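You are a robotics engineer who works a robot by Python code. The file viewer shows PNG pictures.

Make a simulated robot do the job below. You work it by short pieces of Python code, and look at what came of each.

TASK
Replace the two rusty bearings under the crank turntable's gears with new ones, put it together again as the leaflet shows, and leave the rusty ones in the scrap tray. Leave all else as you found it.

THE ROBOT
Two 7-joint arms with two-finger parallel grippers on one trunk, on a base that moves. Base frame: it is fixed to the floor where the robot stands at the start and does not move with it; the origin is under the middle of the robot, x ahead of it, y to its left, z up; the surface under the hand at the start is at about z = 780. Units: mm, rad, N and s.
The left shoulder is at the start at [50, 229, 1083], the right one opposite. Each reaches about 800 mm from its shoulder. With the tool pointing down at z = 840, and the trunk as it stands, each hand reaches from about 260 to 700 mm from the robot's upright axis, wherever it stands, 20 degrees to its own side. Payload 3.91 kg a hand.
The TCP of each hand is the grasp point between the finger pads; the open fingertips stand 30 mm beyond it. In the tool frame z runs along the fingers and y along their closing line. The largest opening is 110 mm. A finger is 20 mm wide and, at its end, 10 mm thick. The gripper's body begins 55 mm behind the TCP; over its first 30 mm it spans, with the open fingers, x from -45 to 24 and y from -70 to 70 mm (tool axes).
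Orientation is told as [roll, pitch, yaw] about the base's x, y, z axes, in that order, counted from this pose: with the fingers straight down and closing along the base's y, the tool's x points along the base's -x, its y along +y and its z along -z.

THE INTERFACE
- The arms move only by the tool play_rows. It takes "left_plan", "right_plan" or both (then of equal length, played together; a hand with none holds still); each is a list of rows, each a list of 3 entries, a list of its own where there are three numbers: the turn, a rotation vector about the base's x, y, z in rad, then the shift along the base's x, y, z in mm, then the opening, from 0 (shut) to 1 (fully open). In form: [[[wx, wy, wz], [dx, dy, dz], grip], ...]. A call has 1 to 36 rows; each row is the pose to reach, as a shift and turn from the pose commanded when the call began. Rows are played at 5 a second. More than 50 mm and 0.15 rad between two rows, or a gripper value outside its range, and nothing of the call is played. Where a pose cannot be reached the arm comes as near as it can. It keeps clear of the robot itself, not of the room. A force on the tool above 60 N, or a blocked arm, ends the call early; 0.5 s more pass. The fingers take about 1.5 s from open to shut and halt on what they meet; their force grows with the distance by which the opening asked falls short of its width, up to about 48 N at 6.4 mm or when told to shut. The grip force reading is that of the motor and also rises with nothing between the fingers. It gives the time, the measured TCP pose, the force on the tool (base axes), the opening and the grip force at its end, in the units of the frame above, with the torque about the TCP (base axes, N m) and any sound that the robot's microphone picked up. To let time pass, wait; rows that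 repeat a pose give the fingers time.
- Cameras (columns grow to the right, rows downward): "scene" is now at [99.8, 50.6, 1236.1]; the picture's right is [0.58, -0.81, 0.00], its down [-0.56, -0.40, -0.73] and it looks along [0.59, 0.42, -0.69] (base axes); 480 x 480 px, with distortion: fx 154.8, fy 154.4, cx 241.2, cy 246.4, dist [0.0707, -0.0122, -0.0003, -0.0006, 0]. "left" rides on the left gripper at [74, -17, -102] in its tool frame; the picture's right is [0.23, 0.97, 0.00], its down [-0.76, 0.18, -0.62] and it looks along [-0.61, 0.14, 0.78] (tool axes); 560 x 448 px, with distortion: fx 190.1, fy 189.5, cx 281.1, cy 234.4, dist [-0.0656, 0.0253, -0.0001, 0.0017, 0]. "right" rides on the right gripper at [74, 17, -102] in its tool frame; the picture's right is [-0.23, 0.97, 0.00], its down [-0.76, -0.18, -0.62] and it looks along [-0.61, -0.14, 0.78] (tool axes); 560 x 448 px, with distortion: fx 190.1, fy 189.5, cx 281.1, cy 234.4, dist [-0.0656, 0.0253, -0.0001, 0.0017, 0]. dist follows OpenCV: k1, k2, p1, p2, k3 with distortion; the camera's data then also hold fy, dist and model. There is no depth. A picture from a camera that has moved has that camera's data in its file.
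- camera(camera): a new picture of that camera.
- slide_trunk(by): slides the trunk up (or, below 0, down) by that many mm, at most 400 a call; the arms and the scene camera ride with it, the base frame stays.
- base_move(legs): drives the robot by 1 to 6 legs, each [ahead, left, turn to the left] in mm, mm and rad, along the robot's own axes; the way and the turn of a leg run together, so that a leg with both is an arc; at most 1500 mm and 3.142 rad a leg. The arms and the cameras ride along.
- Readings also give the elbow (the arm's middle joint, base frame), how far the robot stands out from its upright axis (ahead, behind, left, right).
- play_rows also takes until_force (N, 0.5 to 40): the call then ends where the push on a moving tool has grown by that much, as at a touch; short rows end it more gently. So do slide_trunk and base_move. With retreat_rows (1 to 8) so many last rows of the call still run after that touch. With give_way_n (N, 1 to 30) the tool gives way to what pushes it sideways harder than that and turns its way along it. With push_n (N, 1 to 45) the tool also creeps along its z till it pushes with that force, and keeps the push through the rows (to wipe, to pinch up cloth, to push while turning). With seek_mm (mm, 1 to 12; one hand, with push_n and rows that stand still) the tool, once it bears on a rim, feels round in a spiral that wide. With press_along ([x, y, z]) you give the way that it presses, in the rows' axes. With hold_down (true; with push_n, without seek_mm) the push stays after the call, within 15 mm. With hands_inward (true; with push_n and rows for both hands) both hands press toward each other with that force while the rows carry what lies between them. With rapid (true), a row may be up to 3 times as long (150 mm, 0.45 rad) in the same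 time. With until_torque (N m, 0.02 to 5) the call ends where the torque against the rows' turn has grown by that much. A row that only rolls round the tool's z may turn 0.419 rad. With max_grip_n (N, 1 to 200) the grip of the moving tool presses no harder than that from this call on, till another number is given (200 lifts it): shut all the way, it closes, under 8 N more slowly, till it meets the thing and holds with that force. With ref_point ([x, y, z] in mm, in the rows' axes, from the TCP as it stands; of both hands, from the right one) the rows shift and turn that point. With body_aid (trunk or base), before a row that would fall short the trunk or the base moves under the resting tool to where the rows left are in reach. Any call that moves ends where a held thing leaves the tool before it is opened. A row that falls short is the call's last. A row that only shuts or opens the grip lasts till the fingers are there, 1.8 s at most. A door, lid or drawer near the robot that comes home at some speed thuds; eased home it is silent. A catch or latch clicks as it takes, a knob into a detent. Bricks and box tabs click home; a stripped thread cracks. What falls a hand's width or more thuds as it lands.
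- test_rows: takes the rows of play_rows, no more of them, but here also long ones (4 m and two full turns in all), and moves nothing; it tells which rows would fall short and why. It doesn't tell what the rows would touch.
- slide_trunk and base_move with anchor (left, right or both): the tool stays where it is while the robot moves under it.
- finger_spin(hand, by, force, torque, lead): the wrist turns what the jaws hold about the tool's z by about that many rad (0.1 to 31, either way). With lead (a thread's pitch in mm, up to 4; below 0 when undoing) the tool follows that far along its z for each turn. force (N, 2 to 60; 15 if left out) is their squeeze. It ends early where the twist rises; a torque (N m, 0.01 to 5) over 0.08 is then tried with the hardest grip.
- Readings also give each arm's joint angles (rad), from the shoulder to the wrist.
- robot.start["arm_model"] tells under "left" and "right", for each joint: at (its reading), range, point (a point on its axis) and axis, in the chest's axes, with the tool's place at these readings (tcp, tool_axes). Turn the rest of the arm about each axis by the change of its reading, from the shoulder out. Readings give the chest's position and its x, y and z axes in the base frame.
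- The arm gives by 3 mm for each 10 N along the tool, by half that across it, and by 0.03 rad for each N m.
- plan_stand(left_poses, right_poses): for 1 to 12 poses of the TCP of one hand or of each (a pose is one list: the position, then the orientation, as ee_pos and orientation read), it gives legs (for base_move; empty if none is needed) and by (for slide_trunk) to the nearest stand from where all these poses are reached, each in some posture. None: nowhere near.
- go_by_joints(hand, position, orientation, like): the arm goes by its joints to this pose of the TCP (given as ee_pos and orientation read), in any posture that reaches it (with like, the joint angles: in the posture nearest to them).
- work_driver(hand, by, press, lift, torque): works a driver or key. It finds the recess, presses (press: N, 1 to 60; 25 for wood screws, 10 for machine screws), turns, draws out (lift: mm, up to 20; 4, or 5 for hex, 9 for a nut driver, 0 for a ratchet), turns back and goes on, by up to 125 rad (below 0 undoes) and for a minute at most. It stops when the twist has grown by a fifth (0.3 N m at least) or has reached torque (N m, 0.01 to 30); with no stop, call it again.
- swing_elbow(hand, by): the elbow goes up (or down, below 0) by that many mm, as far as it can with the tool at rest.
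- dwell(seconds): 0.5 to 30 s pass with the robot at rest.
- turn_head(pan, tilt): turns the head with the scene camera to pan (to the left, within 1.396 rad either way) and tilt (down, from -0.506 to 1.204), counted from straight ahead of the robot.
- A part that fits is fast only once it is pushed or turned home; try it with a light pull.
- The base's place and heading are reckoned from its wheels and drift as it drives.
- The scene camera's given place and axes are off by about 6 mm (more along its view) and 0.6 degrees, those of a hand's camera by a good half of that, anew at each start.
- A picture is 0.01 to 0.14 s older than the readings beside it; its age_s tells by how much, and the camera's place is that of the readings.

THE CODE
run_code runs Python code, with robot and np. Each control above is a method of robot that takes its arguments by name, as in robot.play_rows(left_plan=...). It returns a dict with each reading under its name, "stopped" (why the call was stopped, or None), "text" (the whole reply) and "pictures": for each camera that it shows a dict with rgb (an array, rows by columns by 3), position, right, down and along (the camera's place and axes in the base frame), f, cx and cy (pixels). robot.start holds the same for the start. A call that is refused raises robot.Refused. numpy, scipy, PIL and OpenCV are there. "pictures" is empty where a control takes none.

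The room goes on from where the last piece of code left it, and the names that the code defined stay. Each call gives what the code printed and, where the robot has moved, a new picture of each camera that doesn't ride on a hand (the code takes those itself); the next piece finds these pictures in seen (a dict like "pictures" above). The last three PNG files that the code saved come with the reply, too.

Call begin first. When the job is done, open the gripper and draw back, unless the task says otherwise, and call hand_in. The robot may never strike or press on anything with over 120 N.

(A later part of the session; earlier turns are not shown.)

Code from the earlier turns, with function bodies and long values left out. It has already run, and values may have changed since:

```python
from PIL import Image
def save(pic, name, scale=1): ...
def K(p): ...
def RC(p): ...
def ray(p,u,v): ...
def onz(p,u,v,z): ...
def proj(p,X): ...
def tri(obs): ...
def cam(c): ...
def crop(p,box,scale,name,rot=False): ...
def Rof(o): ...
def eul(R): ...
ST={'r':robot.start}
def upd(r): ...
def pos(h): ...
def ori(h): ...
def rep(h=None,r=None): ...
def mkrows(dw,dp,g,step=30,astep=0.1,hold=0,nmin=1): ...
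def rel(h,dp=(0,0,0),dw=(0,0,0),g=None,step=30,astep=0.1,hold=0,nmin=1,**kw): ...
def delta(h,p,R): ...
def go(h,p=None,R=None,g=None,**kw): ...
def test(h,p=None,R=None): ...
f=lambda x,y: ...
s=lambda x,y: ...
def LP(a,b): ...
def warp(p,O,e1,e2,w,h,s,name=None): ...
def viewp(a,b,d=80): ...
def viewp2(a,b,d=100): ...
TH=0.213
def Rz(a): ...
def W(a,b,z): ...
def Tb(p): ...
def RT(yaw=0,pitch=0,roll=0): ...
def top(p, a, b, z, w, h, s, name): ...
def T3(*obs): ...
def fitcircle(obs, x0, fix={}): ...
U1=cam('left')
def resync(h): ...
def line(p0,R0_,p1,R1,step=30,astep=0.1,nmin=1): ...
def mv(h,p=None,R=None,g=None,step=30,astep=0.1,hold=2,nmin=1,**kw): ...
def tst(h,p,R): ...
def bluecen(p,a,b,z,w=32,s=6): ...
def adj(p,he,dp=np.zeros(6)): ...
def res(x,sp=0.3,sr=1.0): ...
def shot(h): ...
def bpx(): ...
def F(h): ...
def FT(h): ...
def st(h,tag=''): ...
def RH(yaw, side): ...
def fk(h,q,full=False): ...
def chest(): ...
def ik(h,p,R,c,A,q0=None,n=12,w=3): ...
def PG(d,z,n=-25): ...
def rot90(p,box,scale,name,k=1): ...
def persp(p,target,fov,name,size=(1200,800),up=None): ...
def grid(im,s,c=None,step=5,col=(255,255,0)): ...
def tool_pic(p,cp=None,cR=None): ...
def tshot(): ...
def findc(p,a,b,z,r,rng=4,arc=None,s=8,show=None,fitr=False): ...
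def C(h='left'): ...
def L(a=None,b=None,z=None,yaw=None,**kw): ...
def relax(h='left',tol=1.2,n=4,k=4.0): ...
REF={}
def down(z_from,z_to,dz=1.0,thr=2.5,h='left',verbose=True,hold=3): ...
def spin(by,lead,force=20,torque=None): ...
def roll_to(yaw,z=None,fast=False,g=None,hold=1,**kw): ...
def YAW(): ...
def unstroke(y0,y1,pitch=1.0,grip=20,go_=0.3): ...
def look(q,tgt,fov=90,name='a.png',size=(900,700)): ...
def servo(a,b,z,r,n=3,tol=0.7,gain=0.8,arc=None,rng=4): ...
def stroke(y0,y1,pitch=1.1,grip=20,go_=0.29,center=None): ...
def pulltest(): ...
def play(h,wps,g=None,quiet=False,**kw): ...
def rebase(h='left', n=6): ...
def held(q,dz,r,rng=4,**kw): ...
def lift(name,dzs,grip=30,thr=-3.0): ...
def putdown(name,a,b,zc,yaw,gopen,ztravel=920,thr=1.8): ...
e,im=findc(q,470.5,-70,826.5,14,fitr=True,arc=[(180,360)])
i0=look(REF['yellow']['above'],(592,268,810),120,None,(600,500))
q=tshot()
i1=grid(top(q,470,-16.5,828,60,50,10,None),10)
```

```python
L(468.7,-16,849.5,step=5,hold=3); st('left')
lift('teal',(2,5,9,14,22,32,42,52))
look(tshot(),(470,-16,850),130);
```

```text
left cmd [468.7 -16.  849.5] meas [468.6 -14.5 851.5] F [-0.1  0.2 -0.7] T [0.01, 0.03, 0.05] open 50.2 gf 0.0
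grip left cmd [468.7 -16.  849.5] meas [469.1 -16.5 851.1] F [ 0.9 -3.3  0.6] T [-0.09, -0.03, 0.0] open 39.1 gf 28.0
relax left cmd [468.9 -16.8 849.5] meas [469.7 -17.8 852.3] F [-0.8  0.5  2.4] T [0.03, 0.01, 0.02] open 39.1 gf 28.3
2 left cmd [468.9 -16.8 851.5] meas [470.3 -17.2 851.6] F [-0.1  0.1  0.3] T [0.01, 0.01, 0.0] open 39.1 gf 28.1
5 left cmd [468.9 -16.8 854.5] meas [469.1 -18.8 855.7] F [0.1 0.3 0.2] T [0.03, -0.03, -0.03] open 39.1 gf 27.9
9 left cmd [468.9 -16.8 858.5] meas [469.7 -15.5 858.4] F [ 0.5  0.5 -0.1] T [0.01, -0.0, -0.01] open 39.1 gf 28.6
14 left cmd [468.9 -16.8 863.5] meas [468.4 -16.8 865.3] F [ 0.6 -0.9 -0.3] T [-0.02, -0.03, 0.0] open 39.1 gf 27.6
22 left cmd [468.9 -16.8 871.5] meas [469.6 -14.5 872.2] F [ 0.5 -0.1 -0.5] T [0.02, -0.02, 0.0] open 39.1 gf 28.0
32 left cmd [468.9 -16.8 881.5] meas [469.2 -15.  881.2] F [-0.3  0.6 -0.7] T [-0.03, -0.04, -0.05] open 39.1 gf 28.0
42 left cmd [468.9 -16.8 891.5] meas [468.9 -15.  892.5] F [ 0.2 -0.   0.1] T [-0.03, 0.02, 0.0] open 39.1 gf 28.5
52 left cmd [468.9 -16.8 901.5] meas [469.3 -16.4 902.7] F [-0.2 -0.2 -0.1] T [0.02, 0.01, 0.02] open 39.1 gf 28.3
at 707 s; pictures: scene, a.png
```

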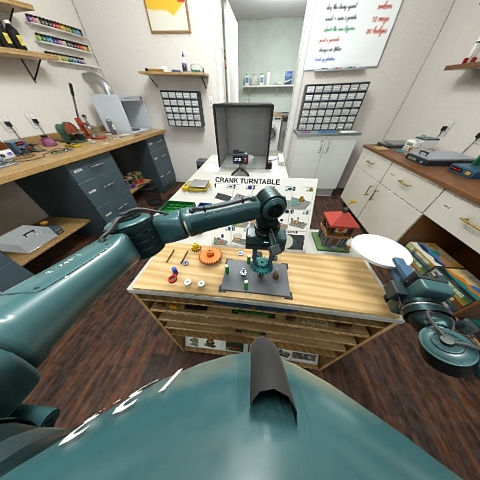

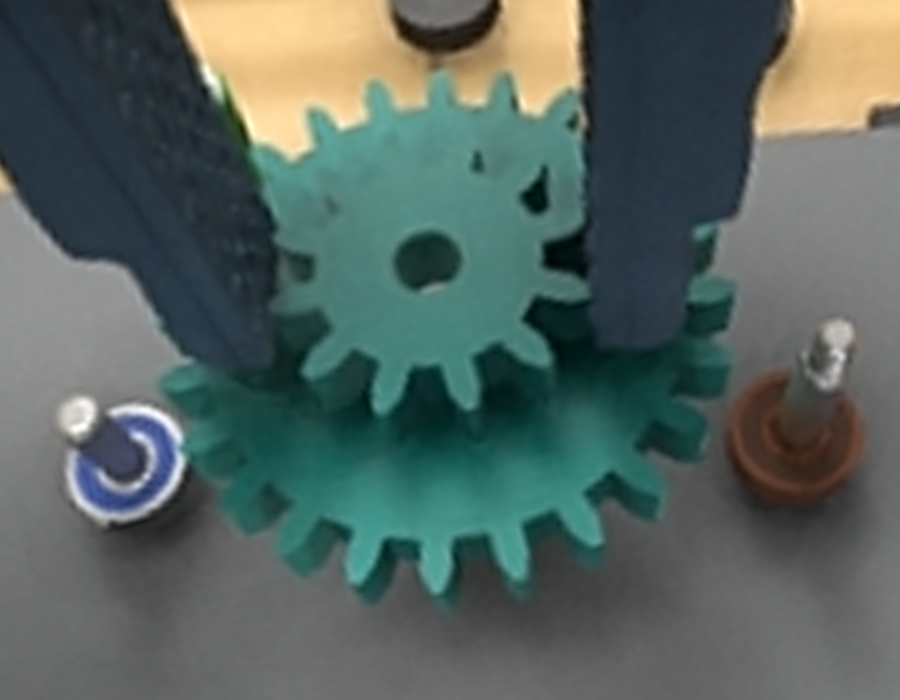

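```python
eb=[Tb(onz(U1,*f(*p_),792)) for p_ in [(400,412),(287,606),(500,245)]]; print(eb)
assert min(e_[1] for e_ in eb)>405
putdown('teal',442,368,838,0,0.46,ztravel=930)
i0=look(REF['teal']['above'],(442,368,810),150,'b.png')
L(z=910,step=20,hold=0); L(470,-16.5,905,g=0.9,hold=2); BV=[shot('left')]; L(420,-16.5,890,hold=2); BV.append(shot('left')); L(520,-16,890); BV.append(shot('left'))
look(BV[1],(470,-14,815),170,'a.png',(1300,700));
```

```text
[array([448.9, 424.2, 792. ]), array([378.3, 421.4, 792. ]), array([550.3, 424.6, 792. ])]
 left cmd [442. 368. 842.] meas [443.4 366.6 842.3] F [-0.2 -1.   0.4] T [0.02, -0.02, -0.01] open 39.1 gf 28.3
 left cmd [442.  368.  840.5] meas [441.3 368.4 842.2] F [ 0.7 -0.2 -0.4] T [0.02, 0.02, 0.02] open 39.1 gf 28.5
 left cmd [442. 368. 839.] meas [441.3 368.3 840.8] F [ 1.1  0.4 -0.5] T [0.0, 0.01, 0.0] open 39.1 gf 27.6
 left cmd [442.  368.  837.5] meas [441.7 367.4 839. ] F [-0.2 -0.1  0.3] T [0.03, -0.03, 0.02] open 39.1 gf 27.8
 left cmd [442. 368. 836.] meas [441.6 367.3 839. ] F [-0.1  0.3  2.6] T [0.08, -0.04, 0.01] open 39.1 gf 28.0
at 729 s; pictures: scene, b.png, a.png
```

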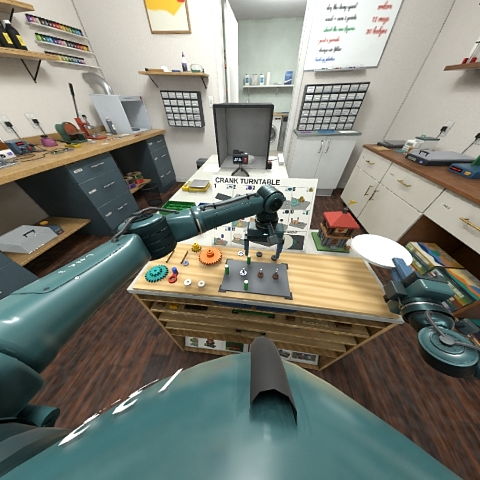

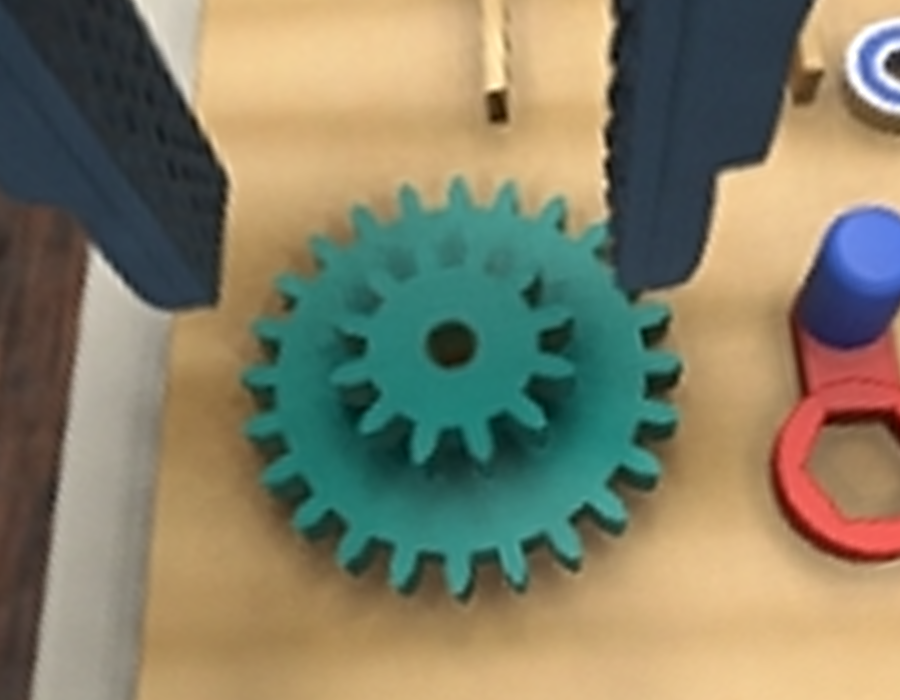

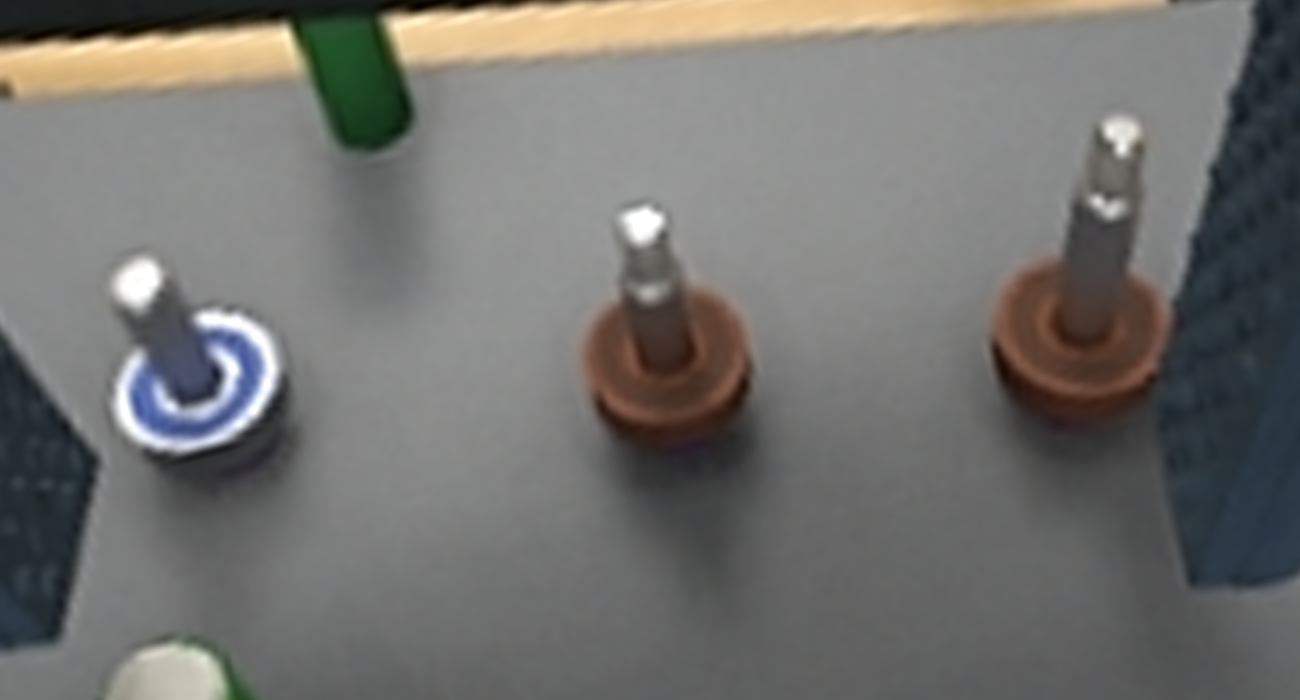

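```python
def multi(views,a,b,z,r,arc=None):
    obs=[]
    for v in views:
        e=findc(v,a,b,z,r,arc=arc)[0]; obs.append((v,*proj(v,W(e[0],e[1],z))[0])); print('  ',e)
    return T3(*obs)
print(multi(BV,470,-16.5,812,11)); print(multi([BV[0],BV[2]],471,-70.5,812,11))
L(470,-16.5,900,g=0.3); L(z=875,step=10); q=servo(470,-16.5,812.5,11,n=2); L(z=848,step=8); q=servo(470,-16.5,812.5,11,n=2); L(z=836,step=5,hold=3);  q=servo(470,-16.5,812.5,11,n=2); st('left')
look(q,(470,-16.5,812),70);
```

```text
[470.1 -16.5  11. ]
   [471.7 -15.6  11. ]
   [470.7 -16.6  11. ]
(array([470.2, -16.4, 813.5]), array([0.6, 0.7, 0.5]))
   [470.4 -70.7  11. ]
   [470.3 -69.5  11. ]
(array([470.4, -70.2, 811.7]), array([0.6, 0.6]))
servo cmd [470.  -16.5 875. ] err [-1.   0.5]
servo cmd [469.2 -16.1 875. ] err [ 0.2 -0.4]
servo cmd [469.2 -16.1 848. ] err [ 1.4 -0.3]
servo cmd [470.4 -16.4 848. ] err [-1.  -0.6]
servo cmd [469.6 -16.9 836. ] err [-0.5 -0.5]
servo cmd [469.2 -17.3 836. ] err [1.  0.8]
 left cmd [470.  -16.7 836. ] meas [470.3 -16.1 836.8] F [ 0.3 -0.2 -0.6] T [0.03, -0.04, 0.02] open 32.9 gf 0.1
at 738 s; pictures: scene, a.png
```

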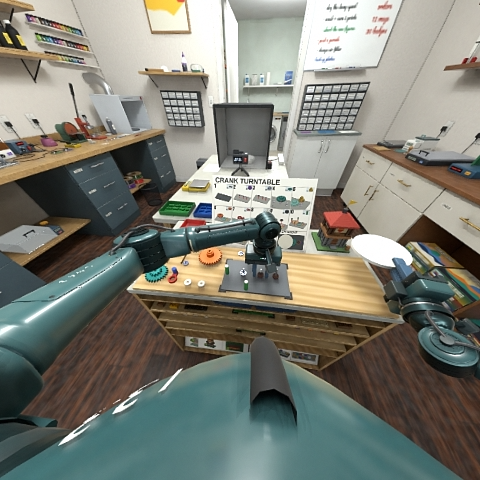

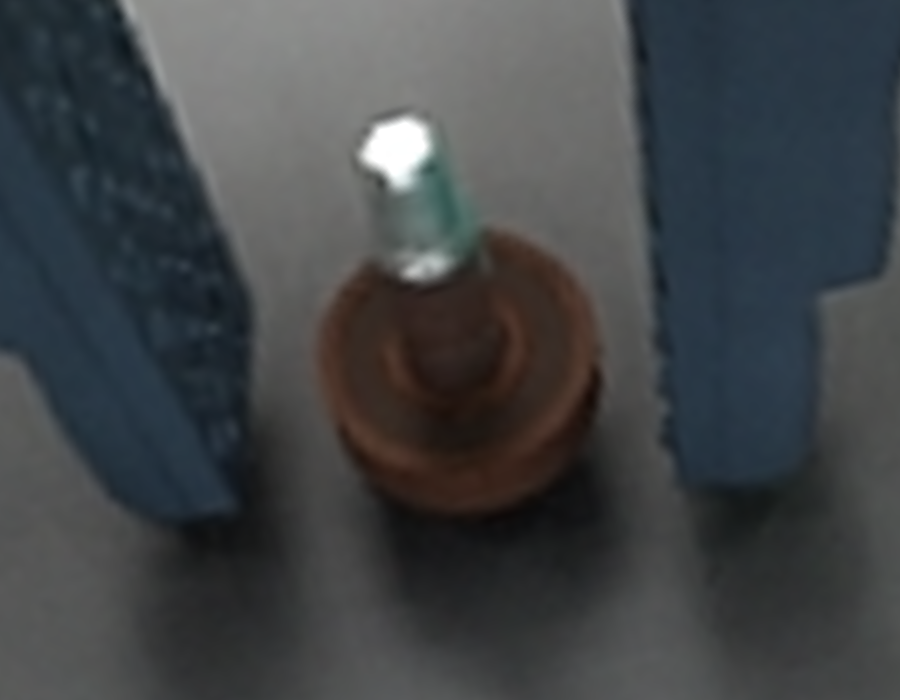

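```python
ok=lift('rT',(1.5,3,6,10,15,20,25,30,36,45),grip=30,thr=-2.8); print(ok)
look(tshot(),(470,-16.5,C()[2]-30),90);
```

```text
grip left cmd [470.  -16.7 836. ] meas [470.5 -16.4 836.9] F [ 0.3  0.3 -0.4] T [-0.01, 0.02, 0.02] open 20.7 gf 28.4
1.5 left cmd [470.  -16.7 837.5] meas [470.3 -16.6 838.2] F [ 1.7 -0.5 -0.6] T [0.01, -0.05, 0.02] open 20.7 gf 28.5
3 left cmd [470.  -16.7 839. ] meas [470.  -16.4 838.7] F [-0.2  0.8 -0.4] T [-0.01, -0.03, -0.01] open 20.7 gf 28.5
6 left cmd [470.  -16.7 842. ] meas [469.8 -17.  842.3] F [0.1 0.2 0.1] T [0.0, -0.03, 0.02] open 20.7 gf 28.5
10 left cmd [470.  -16.7 846. ] meas [468.5 -17.  847.4] F [0.8 0.4 0.1] T [-0.01, 0.01, 0.03] open 20.7 gf 28.4
15 left cmd [470.  -16.7 851. ] meas [469.9 -16.3 850.8] F [ 2.2  0.1 -1.3] T [0.03, -0.06, 0.02] open 20.7 gf 28.7
20 left cmd [470.  -16.7 856. ] meas [469.4 -15.9 856.4] F [ 0.5 -1.4 -0.1] T [-0.06, -0.03, 0.01] open 20.7 gf 28.0
25 left cmd [470.  -16.7 861. ] meas [469.7 -15.5 861.8] F [-0.2  0.5 -0.2] T [0.01, -0.0, 0.04] open 20.7 gf 27.8
30 left cmd [470.  -16.7 866. ] meas [470.4 -17.2 867.3] F [-0.3 -1.6 -0.2] T [-0.0, -0.02, 0.01] open 20.7 gf 28.0
36 left cmd [470.  -16.7 872. ] meas [470.1 -17.4 873.3] F [ 0.5 -0.   0. ] T [0.01, 0.05, 0.0] open 20.7 gf 28.2
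45 left cmd [470.  -16.7 881. ] meas [469.2 -16.2 881.4] F [0.6 0.5 0. ] T [0.03, -0.02, 0.0] open 20.7 gf 28.1
True
at 751 s; pictures: scene, a.png
```

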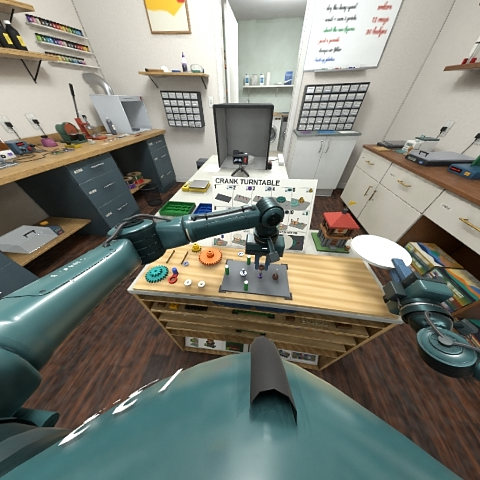

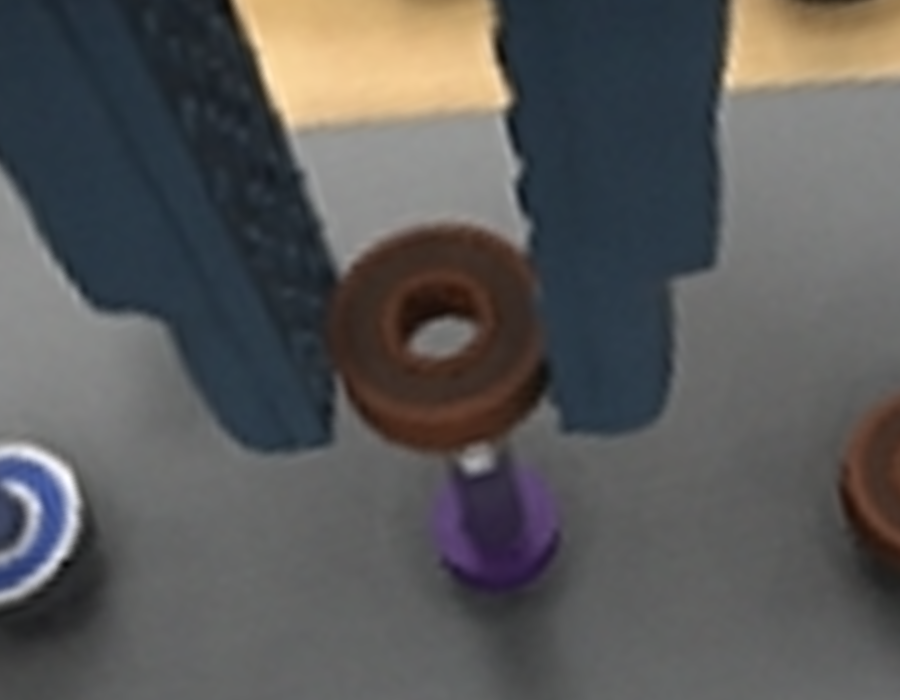

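```python
putdown('rT',458,165,822.5,0,0.3,ztravel=910)
L(z=910,step=20,hold=0); L(471,-70.5,910,g=0.3); L(z=885,step=10); q=servo(471,-70.5,812.5,11,n=1); L(z=848,step=8); q=servo(471,-70.5,812.5,11,n=2,gain=0.6); L(z=836,step=5,hold=3);  q=servo(471,-70.5,812.5,11,n=2,gain=0.6); st('left')
ok=lift('rY',(2,6,10,15,20,25,30,36,42,55),grip=30,thr=-2.8); print(ok)
look(tshot(),(470,-70.5,C()[2]-30),90);
```

```text
left cmd [458.  165.  826.5] meas [458.6 165.6 827.1] F [ 0.2 -0.6 -0.4] T [0.01, -0.0, -0.02] open 20.7 gf 28.9
 left cmd [458. 165. 825.] meas [457.9 166.2 825.1] F [-0.2  0.1 -0.2] T [-0.01, -0.02, -0.02] open 20.7 gf 28.0
 left cmd [458.  165.  823.5] meas [458.6 165.4 825.5] F [0.7 0.8 0.1] T [0.02, 0.02, -0.01] open 20.7 gf 27.7
 left cmd [458. 165. 822.] meas [458.2 164.8 823. ] F [-1.  -0.6 -0.3] T [0.01, 0.01, -0.01] open 20.7 gf 28.2
 left cmd [458.  165.  820.5] meas [458.5 165.5 821.5] F [0.3 0.3 2. ] T [0.01, 0.03, 0.03] open 20.7 gf 28.6
servo cmd [471.  -70.5 885. ] err [-1.1 -0.5]
servo cmd [470.1 -70.9 848. ] err [-1.7  2.5]
servo cmd [469.1 -69.4 848. ] err [ 0.7 -0.3]
servo cmd [469.5 -69.6 836. ] err [ 0.9 -1. ]
servo cmd [470.1 -70.2 836. ] err [0.8 0.2]
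 left cmd [470.5 -70.1 836. ] meas [470.1 -70.9 835.9] F [ 0.8  0.7 -0.7] T [-0.01, -0.01, 0.01] open 32.8 gf 0.1
grip left cmd [470.5 -70.1 836. ] meas [470.1 -71.2 835.9] F [-0.3 -2.2 -0.4] T [-0.09, -0.02, 0.01] open 21.0 gf 27.9
relax left cmd [470.5 -70.6 836. ] meas [470.1 -71.3 835.9] F [ 0.3 -0.6  0. ] T [0.01, -0.0, 0.02] open 21.0 gf 27.9
2 left cmd [470.5 -70.6 838. ] meas [471.1 -71.2 838.1] F [ 0.1  0.1 -0.7] T [0.02, 0.03, -0.02] open 21.0 gf 27.3
6 left cmd [470.5 -70.6 842. ] meas [470.  -70.6 841.1] F [ 1.2 -0.5 -0.3] T [-0.03, -0.06, -0.01] open 21.0 gf 27.6
10 left cmd [470.5 -70.6 846. ] meas [470.7 -71.7 846.7] F [ 3.1 -0.6 -1.1] T [-0.0, -0.05, -0.04] open 21.0 gf 27.8
15 left cmd [470.5 -70.6 851. ] meas [469.5 -71.  852.5] F [-0.7  0.2  0.7] T [-0.01, -0.01, 0.0] open 21.0 gf 27.3
20 left cmd [470.5 -70.6 856. ] meas [469.8 -70.5 857.4] F [ 2.8 -2.5 -1.5] T [-0.05, -0.03, 0.0] open 21.0 gf 27.6
25 left cmd [470.5 -70.6 861. ] meas [471.4 -70.7 861.1] F [-0.1 -0.1 -0.2] T [-0.0, 0.04, 0.01] open 21.0 gf 27.9
30 left cmd [470.5 -70.6 866. ] meas [471.2 -70.2 866.5] F [ 0.1 -0.7  0. ] T [0.0, 0.02, 0.01] open 21.0 gf 27.7
36 left cmd [470.5 -70.6 872. ] meas [472.2 -70.1 873.8] F [-1.1 -0.7  0.5] T [-0.02, -0.01, -0.02] open 21.0 gf 27.6
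42 left cmd [470.5 -70.6 878. ] meas [470.1 -69.5 878.1] F [ 0.5 -0.1 -0.6] T [-0.0, -0.01, 0.01] open 21.0 gf 27.8
55 left cmd [470.5 -70.6 891. ] meas [468.5 -70.8 890.5] F [-0.6 -0.1 -0.8] T [-0.03, -0.01, -0.01] open 21.0 gf 27.8
True
at 792 s; pictures: scene, a.png
```

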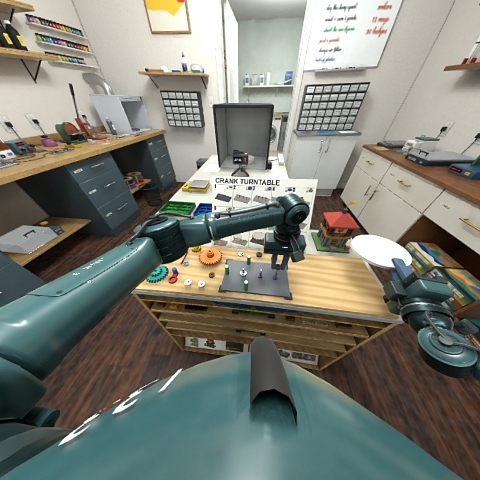

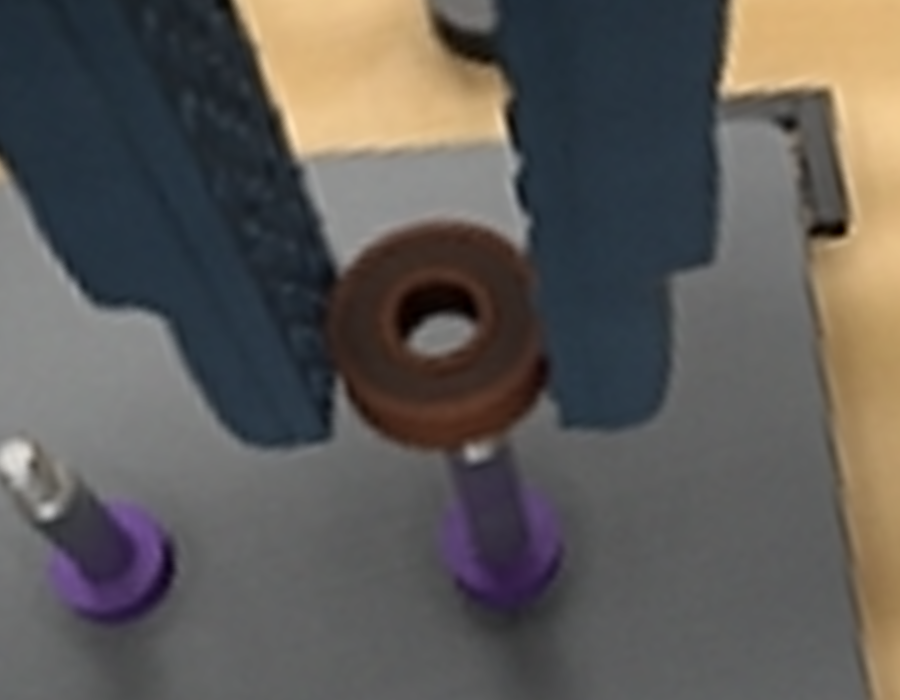

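```python
putdown('rY',458,222,821.5,0,0.3,ztravel=910)
L(z=905,step=20,hold=0); L(582,71,905,g=0.3); L(z=850,step=12); q=servo(582,71,799,11,n=2,gain=0.7); L(z=834,step=8); q=servo(582,71,799,11,n=2,gain=0.6); 
L(z=823.5,step=4,hold=3); st('left'); q=tshot(); print(held(q,24.5,11,fitr=True)[0]); look(q,(582,71,799),70);
```

```text
left cmd [458.  222.  825.5] meas [457.6 223.  826.1] F [ 0.3 -0.4  0.9] T [-0.04, -0.0, -0.02] open 21.0 gf 28.4
 left cmd [458. 222. 824.] meas [457.7 222.3 825.6] F [-0.8 -0.1 -0.5] T [0.01, -0.03, 0.0] open 21.0 gf 28.2
 left cmd [458.  222.  822.5] meas [459.1 222.  822.5] F [0.1 0.5 0.1] T [-0.01, 0.07, -0.03] open 21.0 gf 27.8
 left cmd [458. 222. 821.] meas [456.6 222.  822.6] F [0.  0.2 0.1] T [0.02, -0.0, 0.0] open 21.0 gf 27.6
 left cmd [458.  222.  819.5] meas [457.2 222.1 822.5] F [-2.8 -0.6  3. ] T [0.08, 0.1, 0.08] open 21.0 gf 27.8
servo cmd [582.  71. 850.] err [ 0.2 -0.2]
servo cmd [582.  71. 834.] err [-0.1 -0.8]
servo cmd [581.9  70.5 834. ] err [ 0.2 -0.6]
 left cmd [581.9  70.5 823.5] meas [582.7  70.6 823.7] F [-0.1 -0.2 -0.9] T [-0.02, -0.02, 0.06] open 32.8 gf 0.1
[-1.2 -0.5 10.9]
at 813 s; pictures: scene, a.png
```

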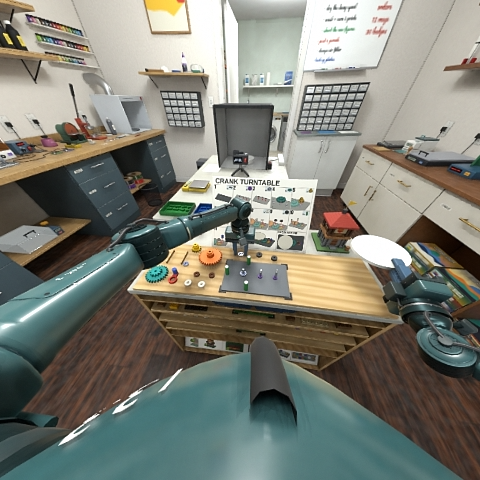

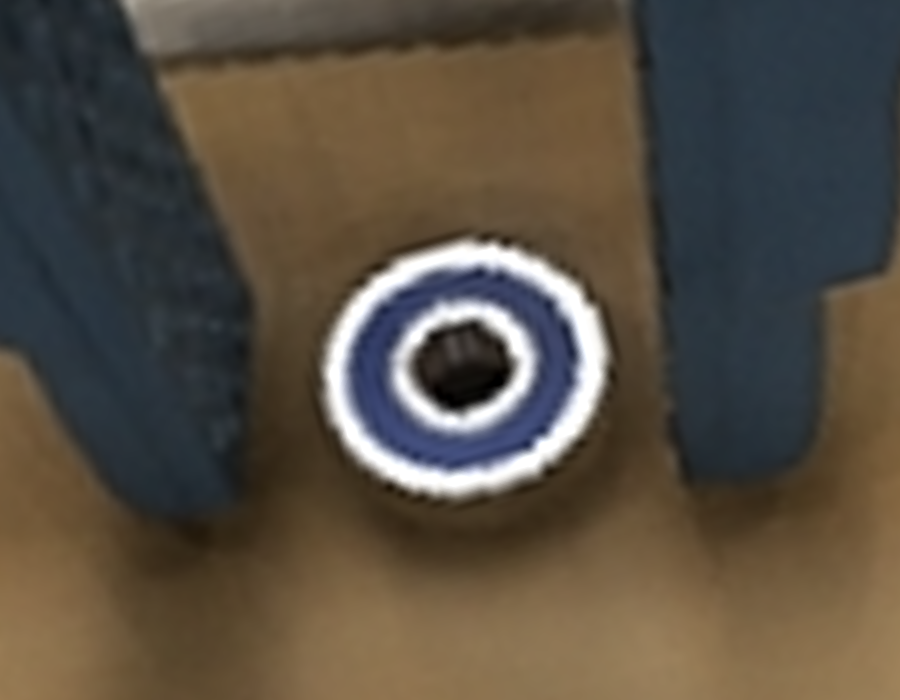

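```python
L(581.3,70.2,823.2,hold=2); mv('left',g=0.0,hold=7,max_grip_n=30); st('left','grip'); L(z=835,step=4,hold=1); L(z=900,step=15,hold=1)
def blue(q):
    r=bluecen(q,470,46.5,812.5); return r[0][:2]
def bluef(q):
    return findc(q,470,46.5,812.5,11,arc=[(110,330)])[0][:2]
for n_ in ('rT','rY'):
    for dz in [k for k in REF[n_] if not isinstance(k,str)]:
        q=REF[n_][dz]; c=Tb(q['cp']); h_=held(q,23.5,11)[0]; 
        try: b_=bluef(q)
        except Exception as ex_: b_=np.zeros(2)
        print(n_,dz,'held',h_[:2],'blue-heldcentre',b_-(c[:2]+h_[:2]))
L(470,-16.5,900,hold=0); L(z=878,step=8,hold=3); q=tshot(); h_=held(q,24,11,fitr=True)[0]; print('now held',h_,bluef(q)-C()[:2]-h_[:2])
Image.fromarray(np.hstack([look(q,(470,10,825),120,None,(700,600)),look(REF['rT'][45],(470,10,828),120,None,(700,600))])).save('a.png')
```

```text
grip left cmd [581.3  70.2 823.2] meas [580.5  70.6 823.6] F [ 0.8 -0.3 -0.1] T [-0.05, 0.02, -0.01] open 21.0 gf 28.6
rT 0 held [-0.   0.6] blue-heldcentre [-0.1 63.1]
rT 1.5 held [-0.   0.6] blue-heldcentre [ 0.1 63.1]
rT 3 held [-0.1  0.7] blue-heldcentre [ 0.1 62.9]
rT 6 held [-0.1  0.6] blue-heldcentre [ 0.2 63.4]
rT 10 held [-0.3  0.8] blue-heldcentre [ 0.3 63.1]
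rT 15 held [-0.1  0.9] blue-heldcentre [ 0.7 63.5]
rT 20 held [-0.2  0.9] blue-heldcentre [ 0.2 62.8]
rT 25 held [-0.2  0.9] blue-heldcentre [ 0.1 61.4]
rT 30 held [-0.2  0.8] blue-heldcentre [-0.4 62.6]
rT 36 held [-0.2  0.8] blue-heldcentre [ 0.6 62.8]
rT 45 held [-0.2  0.8] blue-heldcentre [ 0.5 62.9]
rY 0 held [-0.3  0.7] blue-heldcentre [ -0.2 117.8]
rY 2 held [-0.3  0.7] blue-heldcentre [  0.1 116.5]
rY 6 held [-0.3  0.7] blue-heldcentre [  1.3 117.5]
rY 10 held [-0.3  0.8] blue-heldcentre [  0.4 118.4]
rY 15 held [-0.4  0.7] blue-heldcentre [  0.6 116. ]
rY 20 held [-0.5  0.6] blue-heldcentre [ -0.3 117.4]
rY 25 held [-0.3  0.7] blue-heldcentre [ -0.4 116.9]
rY 30 held [-0.4  0.7] blue-heldcentre [ -0.5 117. ]
rY 36 held [-0.4  0.7] blue-heldcentre [ -0.7 117. ]
rY 42 held [-0.4  0.8] blue-heldcentre [ -0.6 116.5]
rY 55 held [-0.4  0.7] blue-heldcentre [  1.  117.7]
now held [ 0.1  0.5 10.9] [ 0.2 62.5]
at 822 s; pictures: scene, a.png
```

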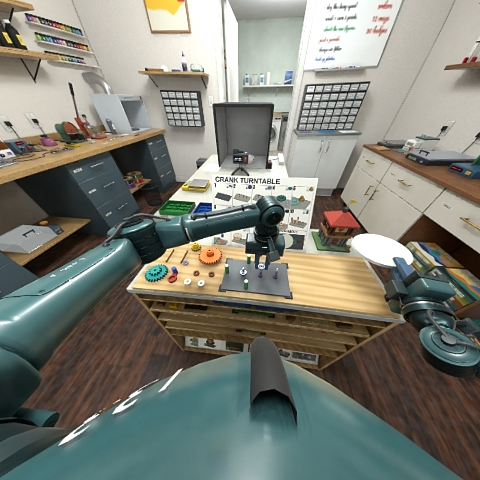

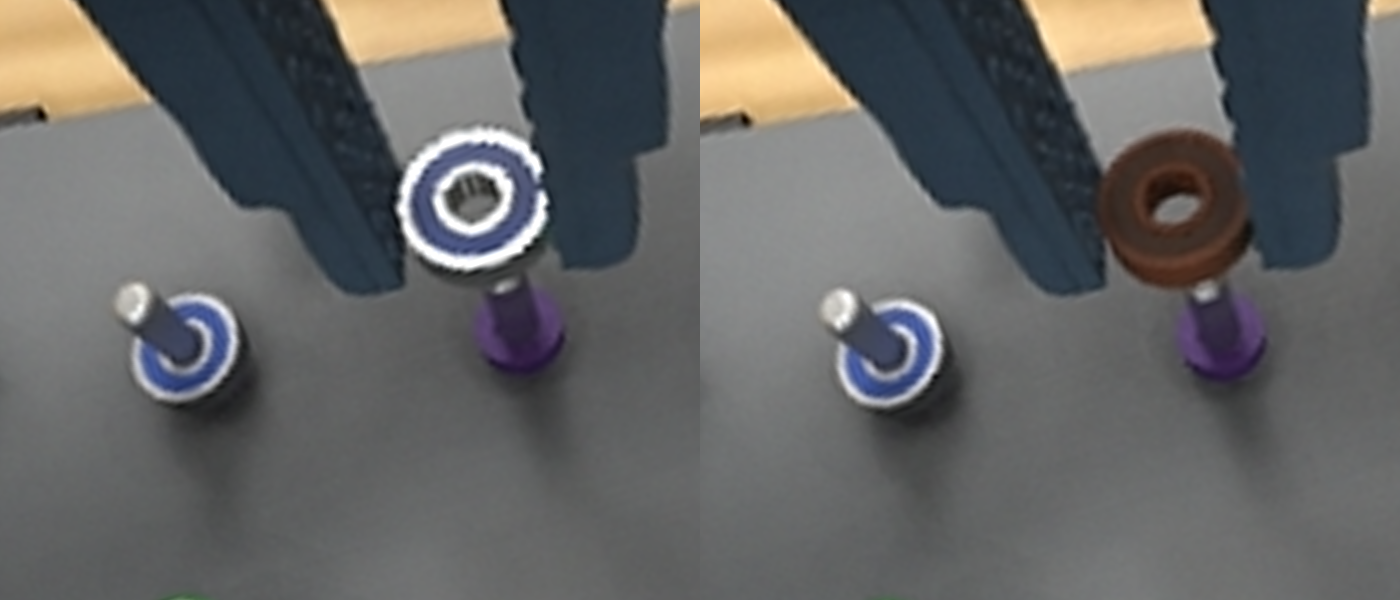

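```python
def insert(z_to,dz=2.0,thr=3.0,h='left',lat=1.5,verbose=True):
    """step down; null side force; stop when the axial force exceeds thr"""
    while C(h)[2]>z_to+1e-6:
        c=C(h); f_=FT(h); d=np.zeros(2)
        if np.linalg.norm(f_[:2])>lat: d=np.clip(f_[:2]/6.0,-0.6,0.6)
        mv(h,W(c[0]+d[0],c[1]+d[1],max(z_to,c[2]-dz)),hold=3)
        if verbose: print(' cmd',C(h),'meas',Tb(pos(h)),'F',FT(h),'T',np.round(Rz(-TH)@np.array(ST['r'][h+'_wrist_torque']),2).tolist())
        if F(h)[2]>thr: return False
    return True
L(z=873,hold=2); q=tshot(); v=bluef(q)-C()[:2]-held(q,24,11)[0][:2]; print(v)
ok=insert(832); print(ok)
look(tshot(),(470,-16.5,C()[2]-25),70);
```

```text
[ 0.  62.6]
 cmd [470.  -16.5 871. ] meas [468.  -17.8 872.3] F [-0.3 -0.5 -0.8] T [0.02, 0.03, -0.02]
 cmd [470.  -16.5 869. ] meas [469.2 -17.4 869.4] F [1.  0.2 0.7] T [-0.01, 0.01, 0.0]
 cmd [470.  -16.5 867. ] meas [469.8 -16.6 868.3] F [-0.7  0.8  0.3] T [0.01, -0.01, -0.01]
 cmd [470.  -16.5 865. ] meas [468.8 -16.6 866.5] F [ 0.2  0.1 -0.4] T [-0.04, 0.02, 0.0]
 cmd [470.  -16.5 863. ] meas [469.4 -16.6 864. ] F [-0.6  0.2  0.4] T [-0.03, 0.01, -0.02]
 cmd [470.  -16.5 861. ] meas [469.5 -17.4 863.1] F [-0.7  0.4 -0.6] T [-0.01, 0.05, 0.0]
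 cmd [470.  -16.5 859. ] meas [469.1 -16.3 859.9] F [-0.1 -0.7  0.8] T [-0.01, 0.0, 0.02]
 cmd [470.  -16.5 857. ] meas [470.2 -16.8 857.6] F [-0.8 -0.4 -0.8] T [0.0, 0.02, -0.01]
 cmd [470.  -16.5 855. ] meas [468.4 -17.6 856.4] F [-0.   0.4 -0.2] T [-0.05, 0.02, -0.01]
 cmd [470.  -16.5 853. ] meas [469.4 -16.3 854.4] F [-0.9  0.1 -0.6] T [0.01, 0.02, 0.01]
 cmd [470.  -16.5 851. ] meas [470.  -16.1 851.9] F [ 0.2 -0.2 -0.6] T [0.0, 0.0, 0.0]
 cmd [470.  -16.5 849. ] meas [469.2 -17.1 849.7] F [-0.4 -0.8 -0.3] T [-0.02, 0.02, 0.0]
 cmd [470.  -16.5 847. ] meas [468.8 -16.3 848. ] F [ 0.2 -1.6  0.9] T [-0.07, -0.04, -0.02]
 cmd [470.  -16.8 845. ] meas [469.8 -16.  846.1] F [-0.7 -1.1  1.3] T [-0.04, 0.07, -0.04]
 cmd [470.  -16.8 843. ] meas [469.3 -17.  843.5] F [-1.1 -1.   0.1] T [0.01, -0.02, 0.0]
 cmd [470.  -16.8 841. ] meas [471.1 -16.7 840.5] F [ 0.1  0.9 -0.1] T [-0.0, -0.02, 0.0]
 cmd [470.  -16.8 839. ] meas [470.1 -16.2 841.3] F [-0.9  1.9  0.7] T [0.07, 0.05, 0.01]
 cmd [469.9 -16.4 837. ] meas [469.8 -17.9 837.7] F [0.3 0.3 1.1] T [0.03, 0.0, 0.0]
 cmd [469.9 -16.4 835. ] meas [469.9 -17.8 837.5] F [-1.1  1.6  4.1] T [0.03, 0.0, 0.0]
False
at 839 s; pictures: scene, a.png
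```

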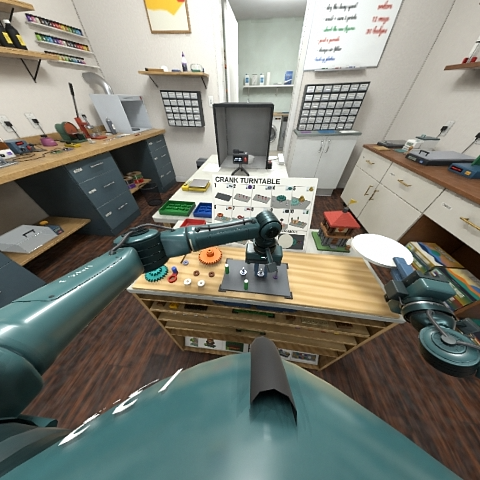

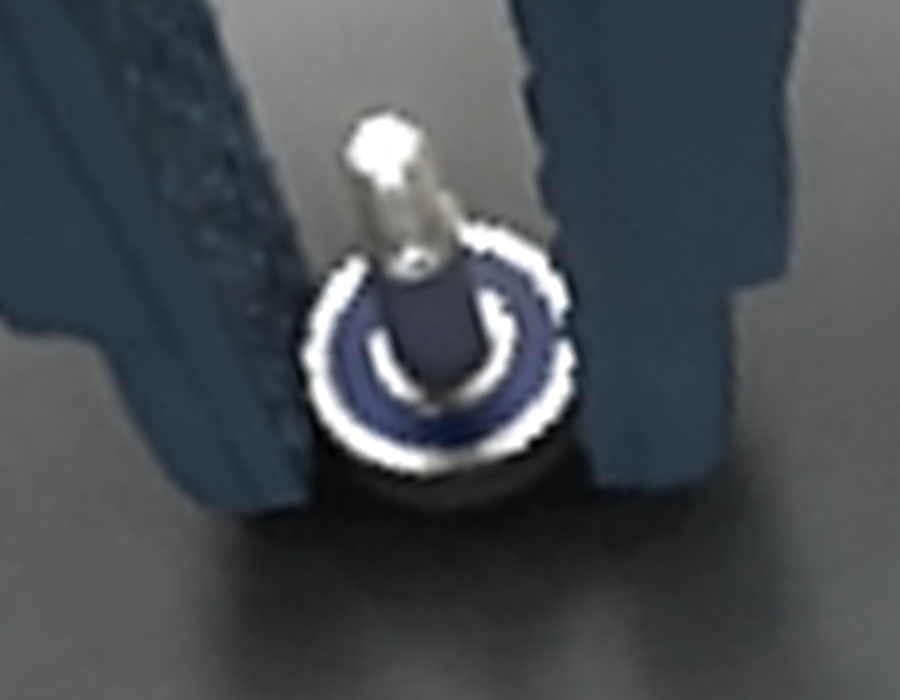

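```python
L(z=836,hold=1); mv('left',g=0.3,hold=4); L(z=905,step=12,hold=0); L(503,282,905,hold=0); roll_to(-90,fast=True)
L(z=865,step=12); q=servo(503,282,799,11,n=2,gain=0.7); L(z=840,step=8); q=servo(503,282,799,11,n=2,gain=0.6); 
L(z=830,step=4,hold=3); st('left'); q=tshot(); print(held(q,31,11,fitr=True)[0]); look(q,(503,282,799),90);
```

```text
servo cmd [503. 282. 865.] err [-0.5  0.2]
servo cmd [503. 282. 840.] err [-0.3  1.6]
servo cmd [502.8 282.9 840. ] err [-0.4  1.5]
 left cmd [502.6 283.9 830. ] meas [502.6 284.2 830. ] F [-0.4  0.1 -0.3] T [-0.0, 0.03, -0.03] open 32.7 gf 0.0
[ 0.2  1.  11. ]
at 853 s; pictures: scene, a.png
```

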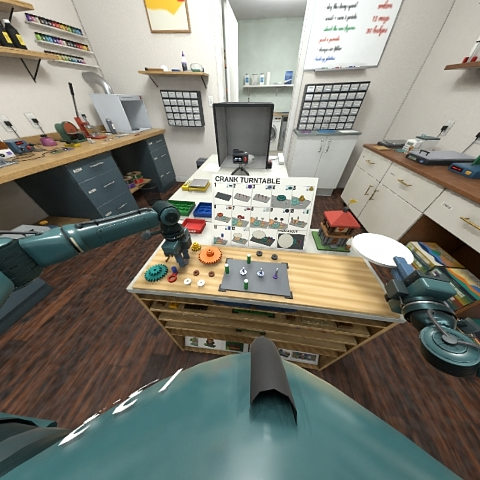

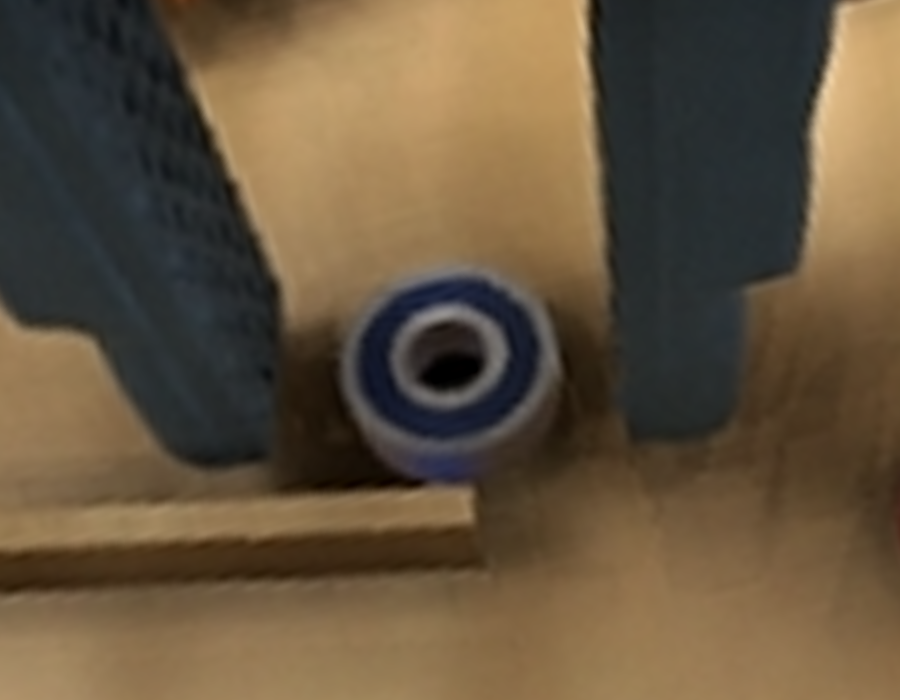

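```python
L(502.6,283.5,823.3,step=3,hold=3); st('left'); mv('left',g=0.0,hold=7,max_grip_n=30); st('left','grip'); L(z=835,step=4,hold=1); L(z=905,step=15,hold=1)
L(480,150,905,hold=0); roll_to(0,fast=True); L(470.5,-70.5,905,hold=0); L(z=886,step=8,hold=3)
def align(target,hdz,hr,n=3,tol=0.6,gain=0.7,hfix=None,ref=bluef):
    for i in range(n):
        q=tshot(); h_=held(q,hdz,hr)[0][:2] if hfix is None else np.array(hfix); v=ref(q)-C()[:2]-h_; d=v-np.array(target); print('align cmd',C(),'held',h_,'err',d)
        if np.linalg.norm(d)<tol or i==n-1: return q
        L(C()[0]+gain*d[0],C()[1]+gain*d[1],hold=3)
q=align((0,117),24,11); look(q,(470,-40,830),150);
```

```text
left cmd [502.6 283.5 823.3] meas [503.4 284.7 824.4] F [-0.3  0.2 -0.1] T [0.02, 0.02, 0.02] open 32.7 gf 0.1
grip left cmd [502.6 283.5 823.3] meas [503.5 284.8 824.4] F [ 0.5 -0.6  0.4] T [-0.01, 0.02, 0.01] open 20.6 gf 28.0
align cmd [470.5 -70.5 886. ] held [1.2 0.4] err [-1.8  0.2]
align cmd [469.3 -70.4 886. ] held [1.2 0.4] err [-0.2 -0.3]
at 866 s; pictures: scene, a.png
```

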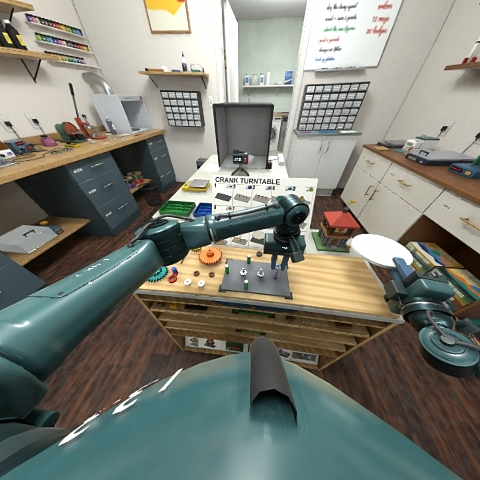

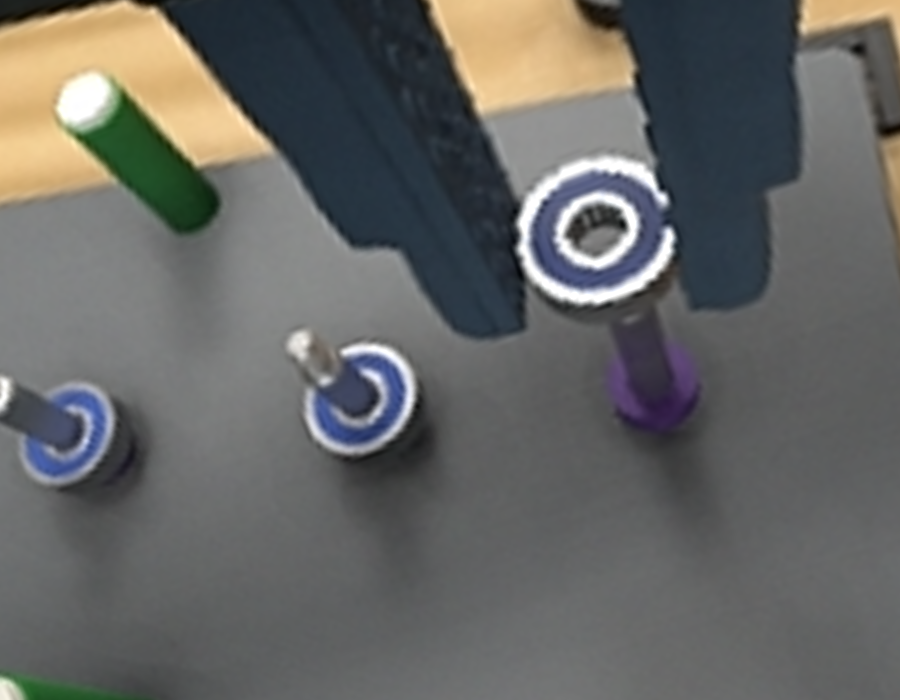

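```python
L(469.2,-70.5,882,hold=2)
ok=insert(832); print(ok)
look(tshot(),(470,-70.5,C()[2]-25),70);
```

```text
cmd [469.2 -70.5 880. ] meas [469.9 -72.1 881.8] F [ 0.2  0.5 -0.2] T [0.02, 0.03, 0.01]
 cmd [469.2 -70.5 878. ] meas [468.3 -71.3 879.5] F [-0.  -0.5 -0.8] T [-0.0, -0.02, -0.01]
 cmd [469.2 -70.5 876. ] meas [468.3 -70.3 877.1] F [-0.1 -0.4 -0.5] T [-0.0, -0.02, 0.02]
 cmd [469.2 -70.5 874. ] meas [468.3 -70.  875.8] F [-0.  -0.2 -0.3] T [0.03, -0.02, -0.01]
 cmd [469.2 -70.5 872. ] meas [469.3 -70.7 872.7] F [ 0.1 -0.1 -0.1] T [0.0, 0.01, 0.03]
 cmd [469.2 -70.5 870. ] meas [467.7 -69.8 872.6] F [-0.6 -1.9  1.7] T [-0.04, -0.04, 0.01]
 cmd [469.1 -70.8 868. ] meas [467.5 -70.7 867.6] F [ 0.2 -2.4 -0.3] T [-0.09, 0.01, -0.01]
 cmd [469.1 -71.2 866. ] meas [468.4 -71.1 867.2] F [ 0.8 -2.2  1.2] T [-0.09, -0.03, -0.03]
 cmd [469.3 -71.6 864. ] meas [468.7 -71.2 865.1] F [ 0.5 -0.9 -0.2] T [-0.04, 0.02, -0.01]
 cmd [469.3 -71.6 862. ] meas [466.9 -71.  864.1] F [ 0.9  0.  -0.4] T [-0.01, -0.02, 0.02]
 cmd [469.3 -71.6 860. ] meas [468.1 -69.7 860.8] F [ 0.6  0.1 -0.3] T [-0.01, -0.04, -0.02]
 cmd [469.3 -71.6 858. ] meas [469.  -71.7 858.9] F [-2.5 -1.3  1.3] T [0.0, 0.05, -0.01]
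 cmd [468.8 -71.8 856. ] meas [469.3 -71.4 856.7] F [-1.6  2.7  0.4] T [0.04, 0.05, -0.03]
 cmd [468.6 -71.4 854. ] meas [469.2 -70.1 854.2] F [ 0.3 -1.3  0.2] T [-0.02, -0.05, 0.05]
 cmd [468.6 -71.4 852. ] meas [468.9 -71.3 854.4] F [ 0.5 -2.1  0.3] T [-0.06, -0.03, 0.0]
 cmd [468.7 -71.7 850. ] meas [469.9 -71.1 851.4] F [-0.2 -0.5  0.8] T [0.0, 0.02, -0.02]
 cmd [468.7 -71.7 848. ] meas [470.  -71.6 848.3] F [ 0.3 -0.3  0.5] T [0.01, -0.02, -0.01]
 cmd [468.7 -71.7 846. ] meas [468.9 -71.6 846. ] F [-0.   0.9  0.3] T [0.01, -0.03, -0.02]
 cmd [468.7 -71.7 844. ] meas [468.6 -71.6 844.6] F [-0.  -0.2  0.6] T [-0.01, 0.03, 0.01]
 cmd [468.7 -71.7 842. ] meas [470.  -72.1 842.7] F [-0.5  0.2  0.4] T [0.02, 0.03, 0.01]
 cmd [468.7 -71.7 840. ] meas [469.2 -70.8 840.3] F [-0.4 -1.2 -0.1] T [0.03, 0.01, -0.04]
 cmd [468.7 -71.7 838. ] meas [469.1 -71.1 839.5] F [ 0.7 -1.6  0. ] T [-0.03, 0.03, 0.0]
 cmd [468.8 -72.  836. ] meas [469.2 -71.2 839. ] F [-0.4 -0.9  4. ] T [-0.0, -0.01, -0.02]
False
at 888 s; pictures: scene, a.png
```

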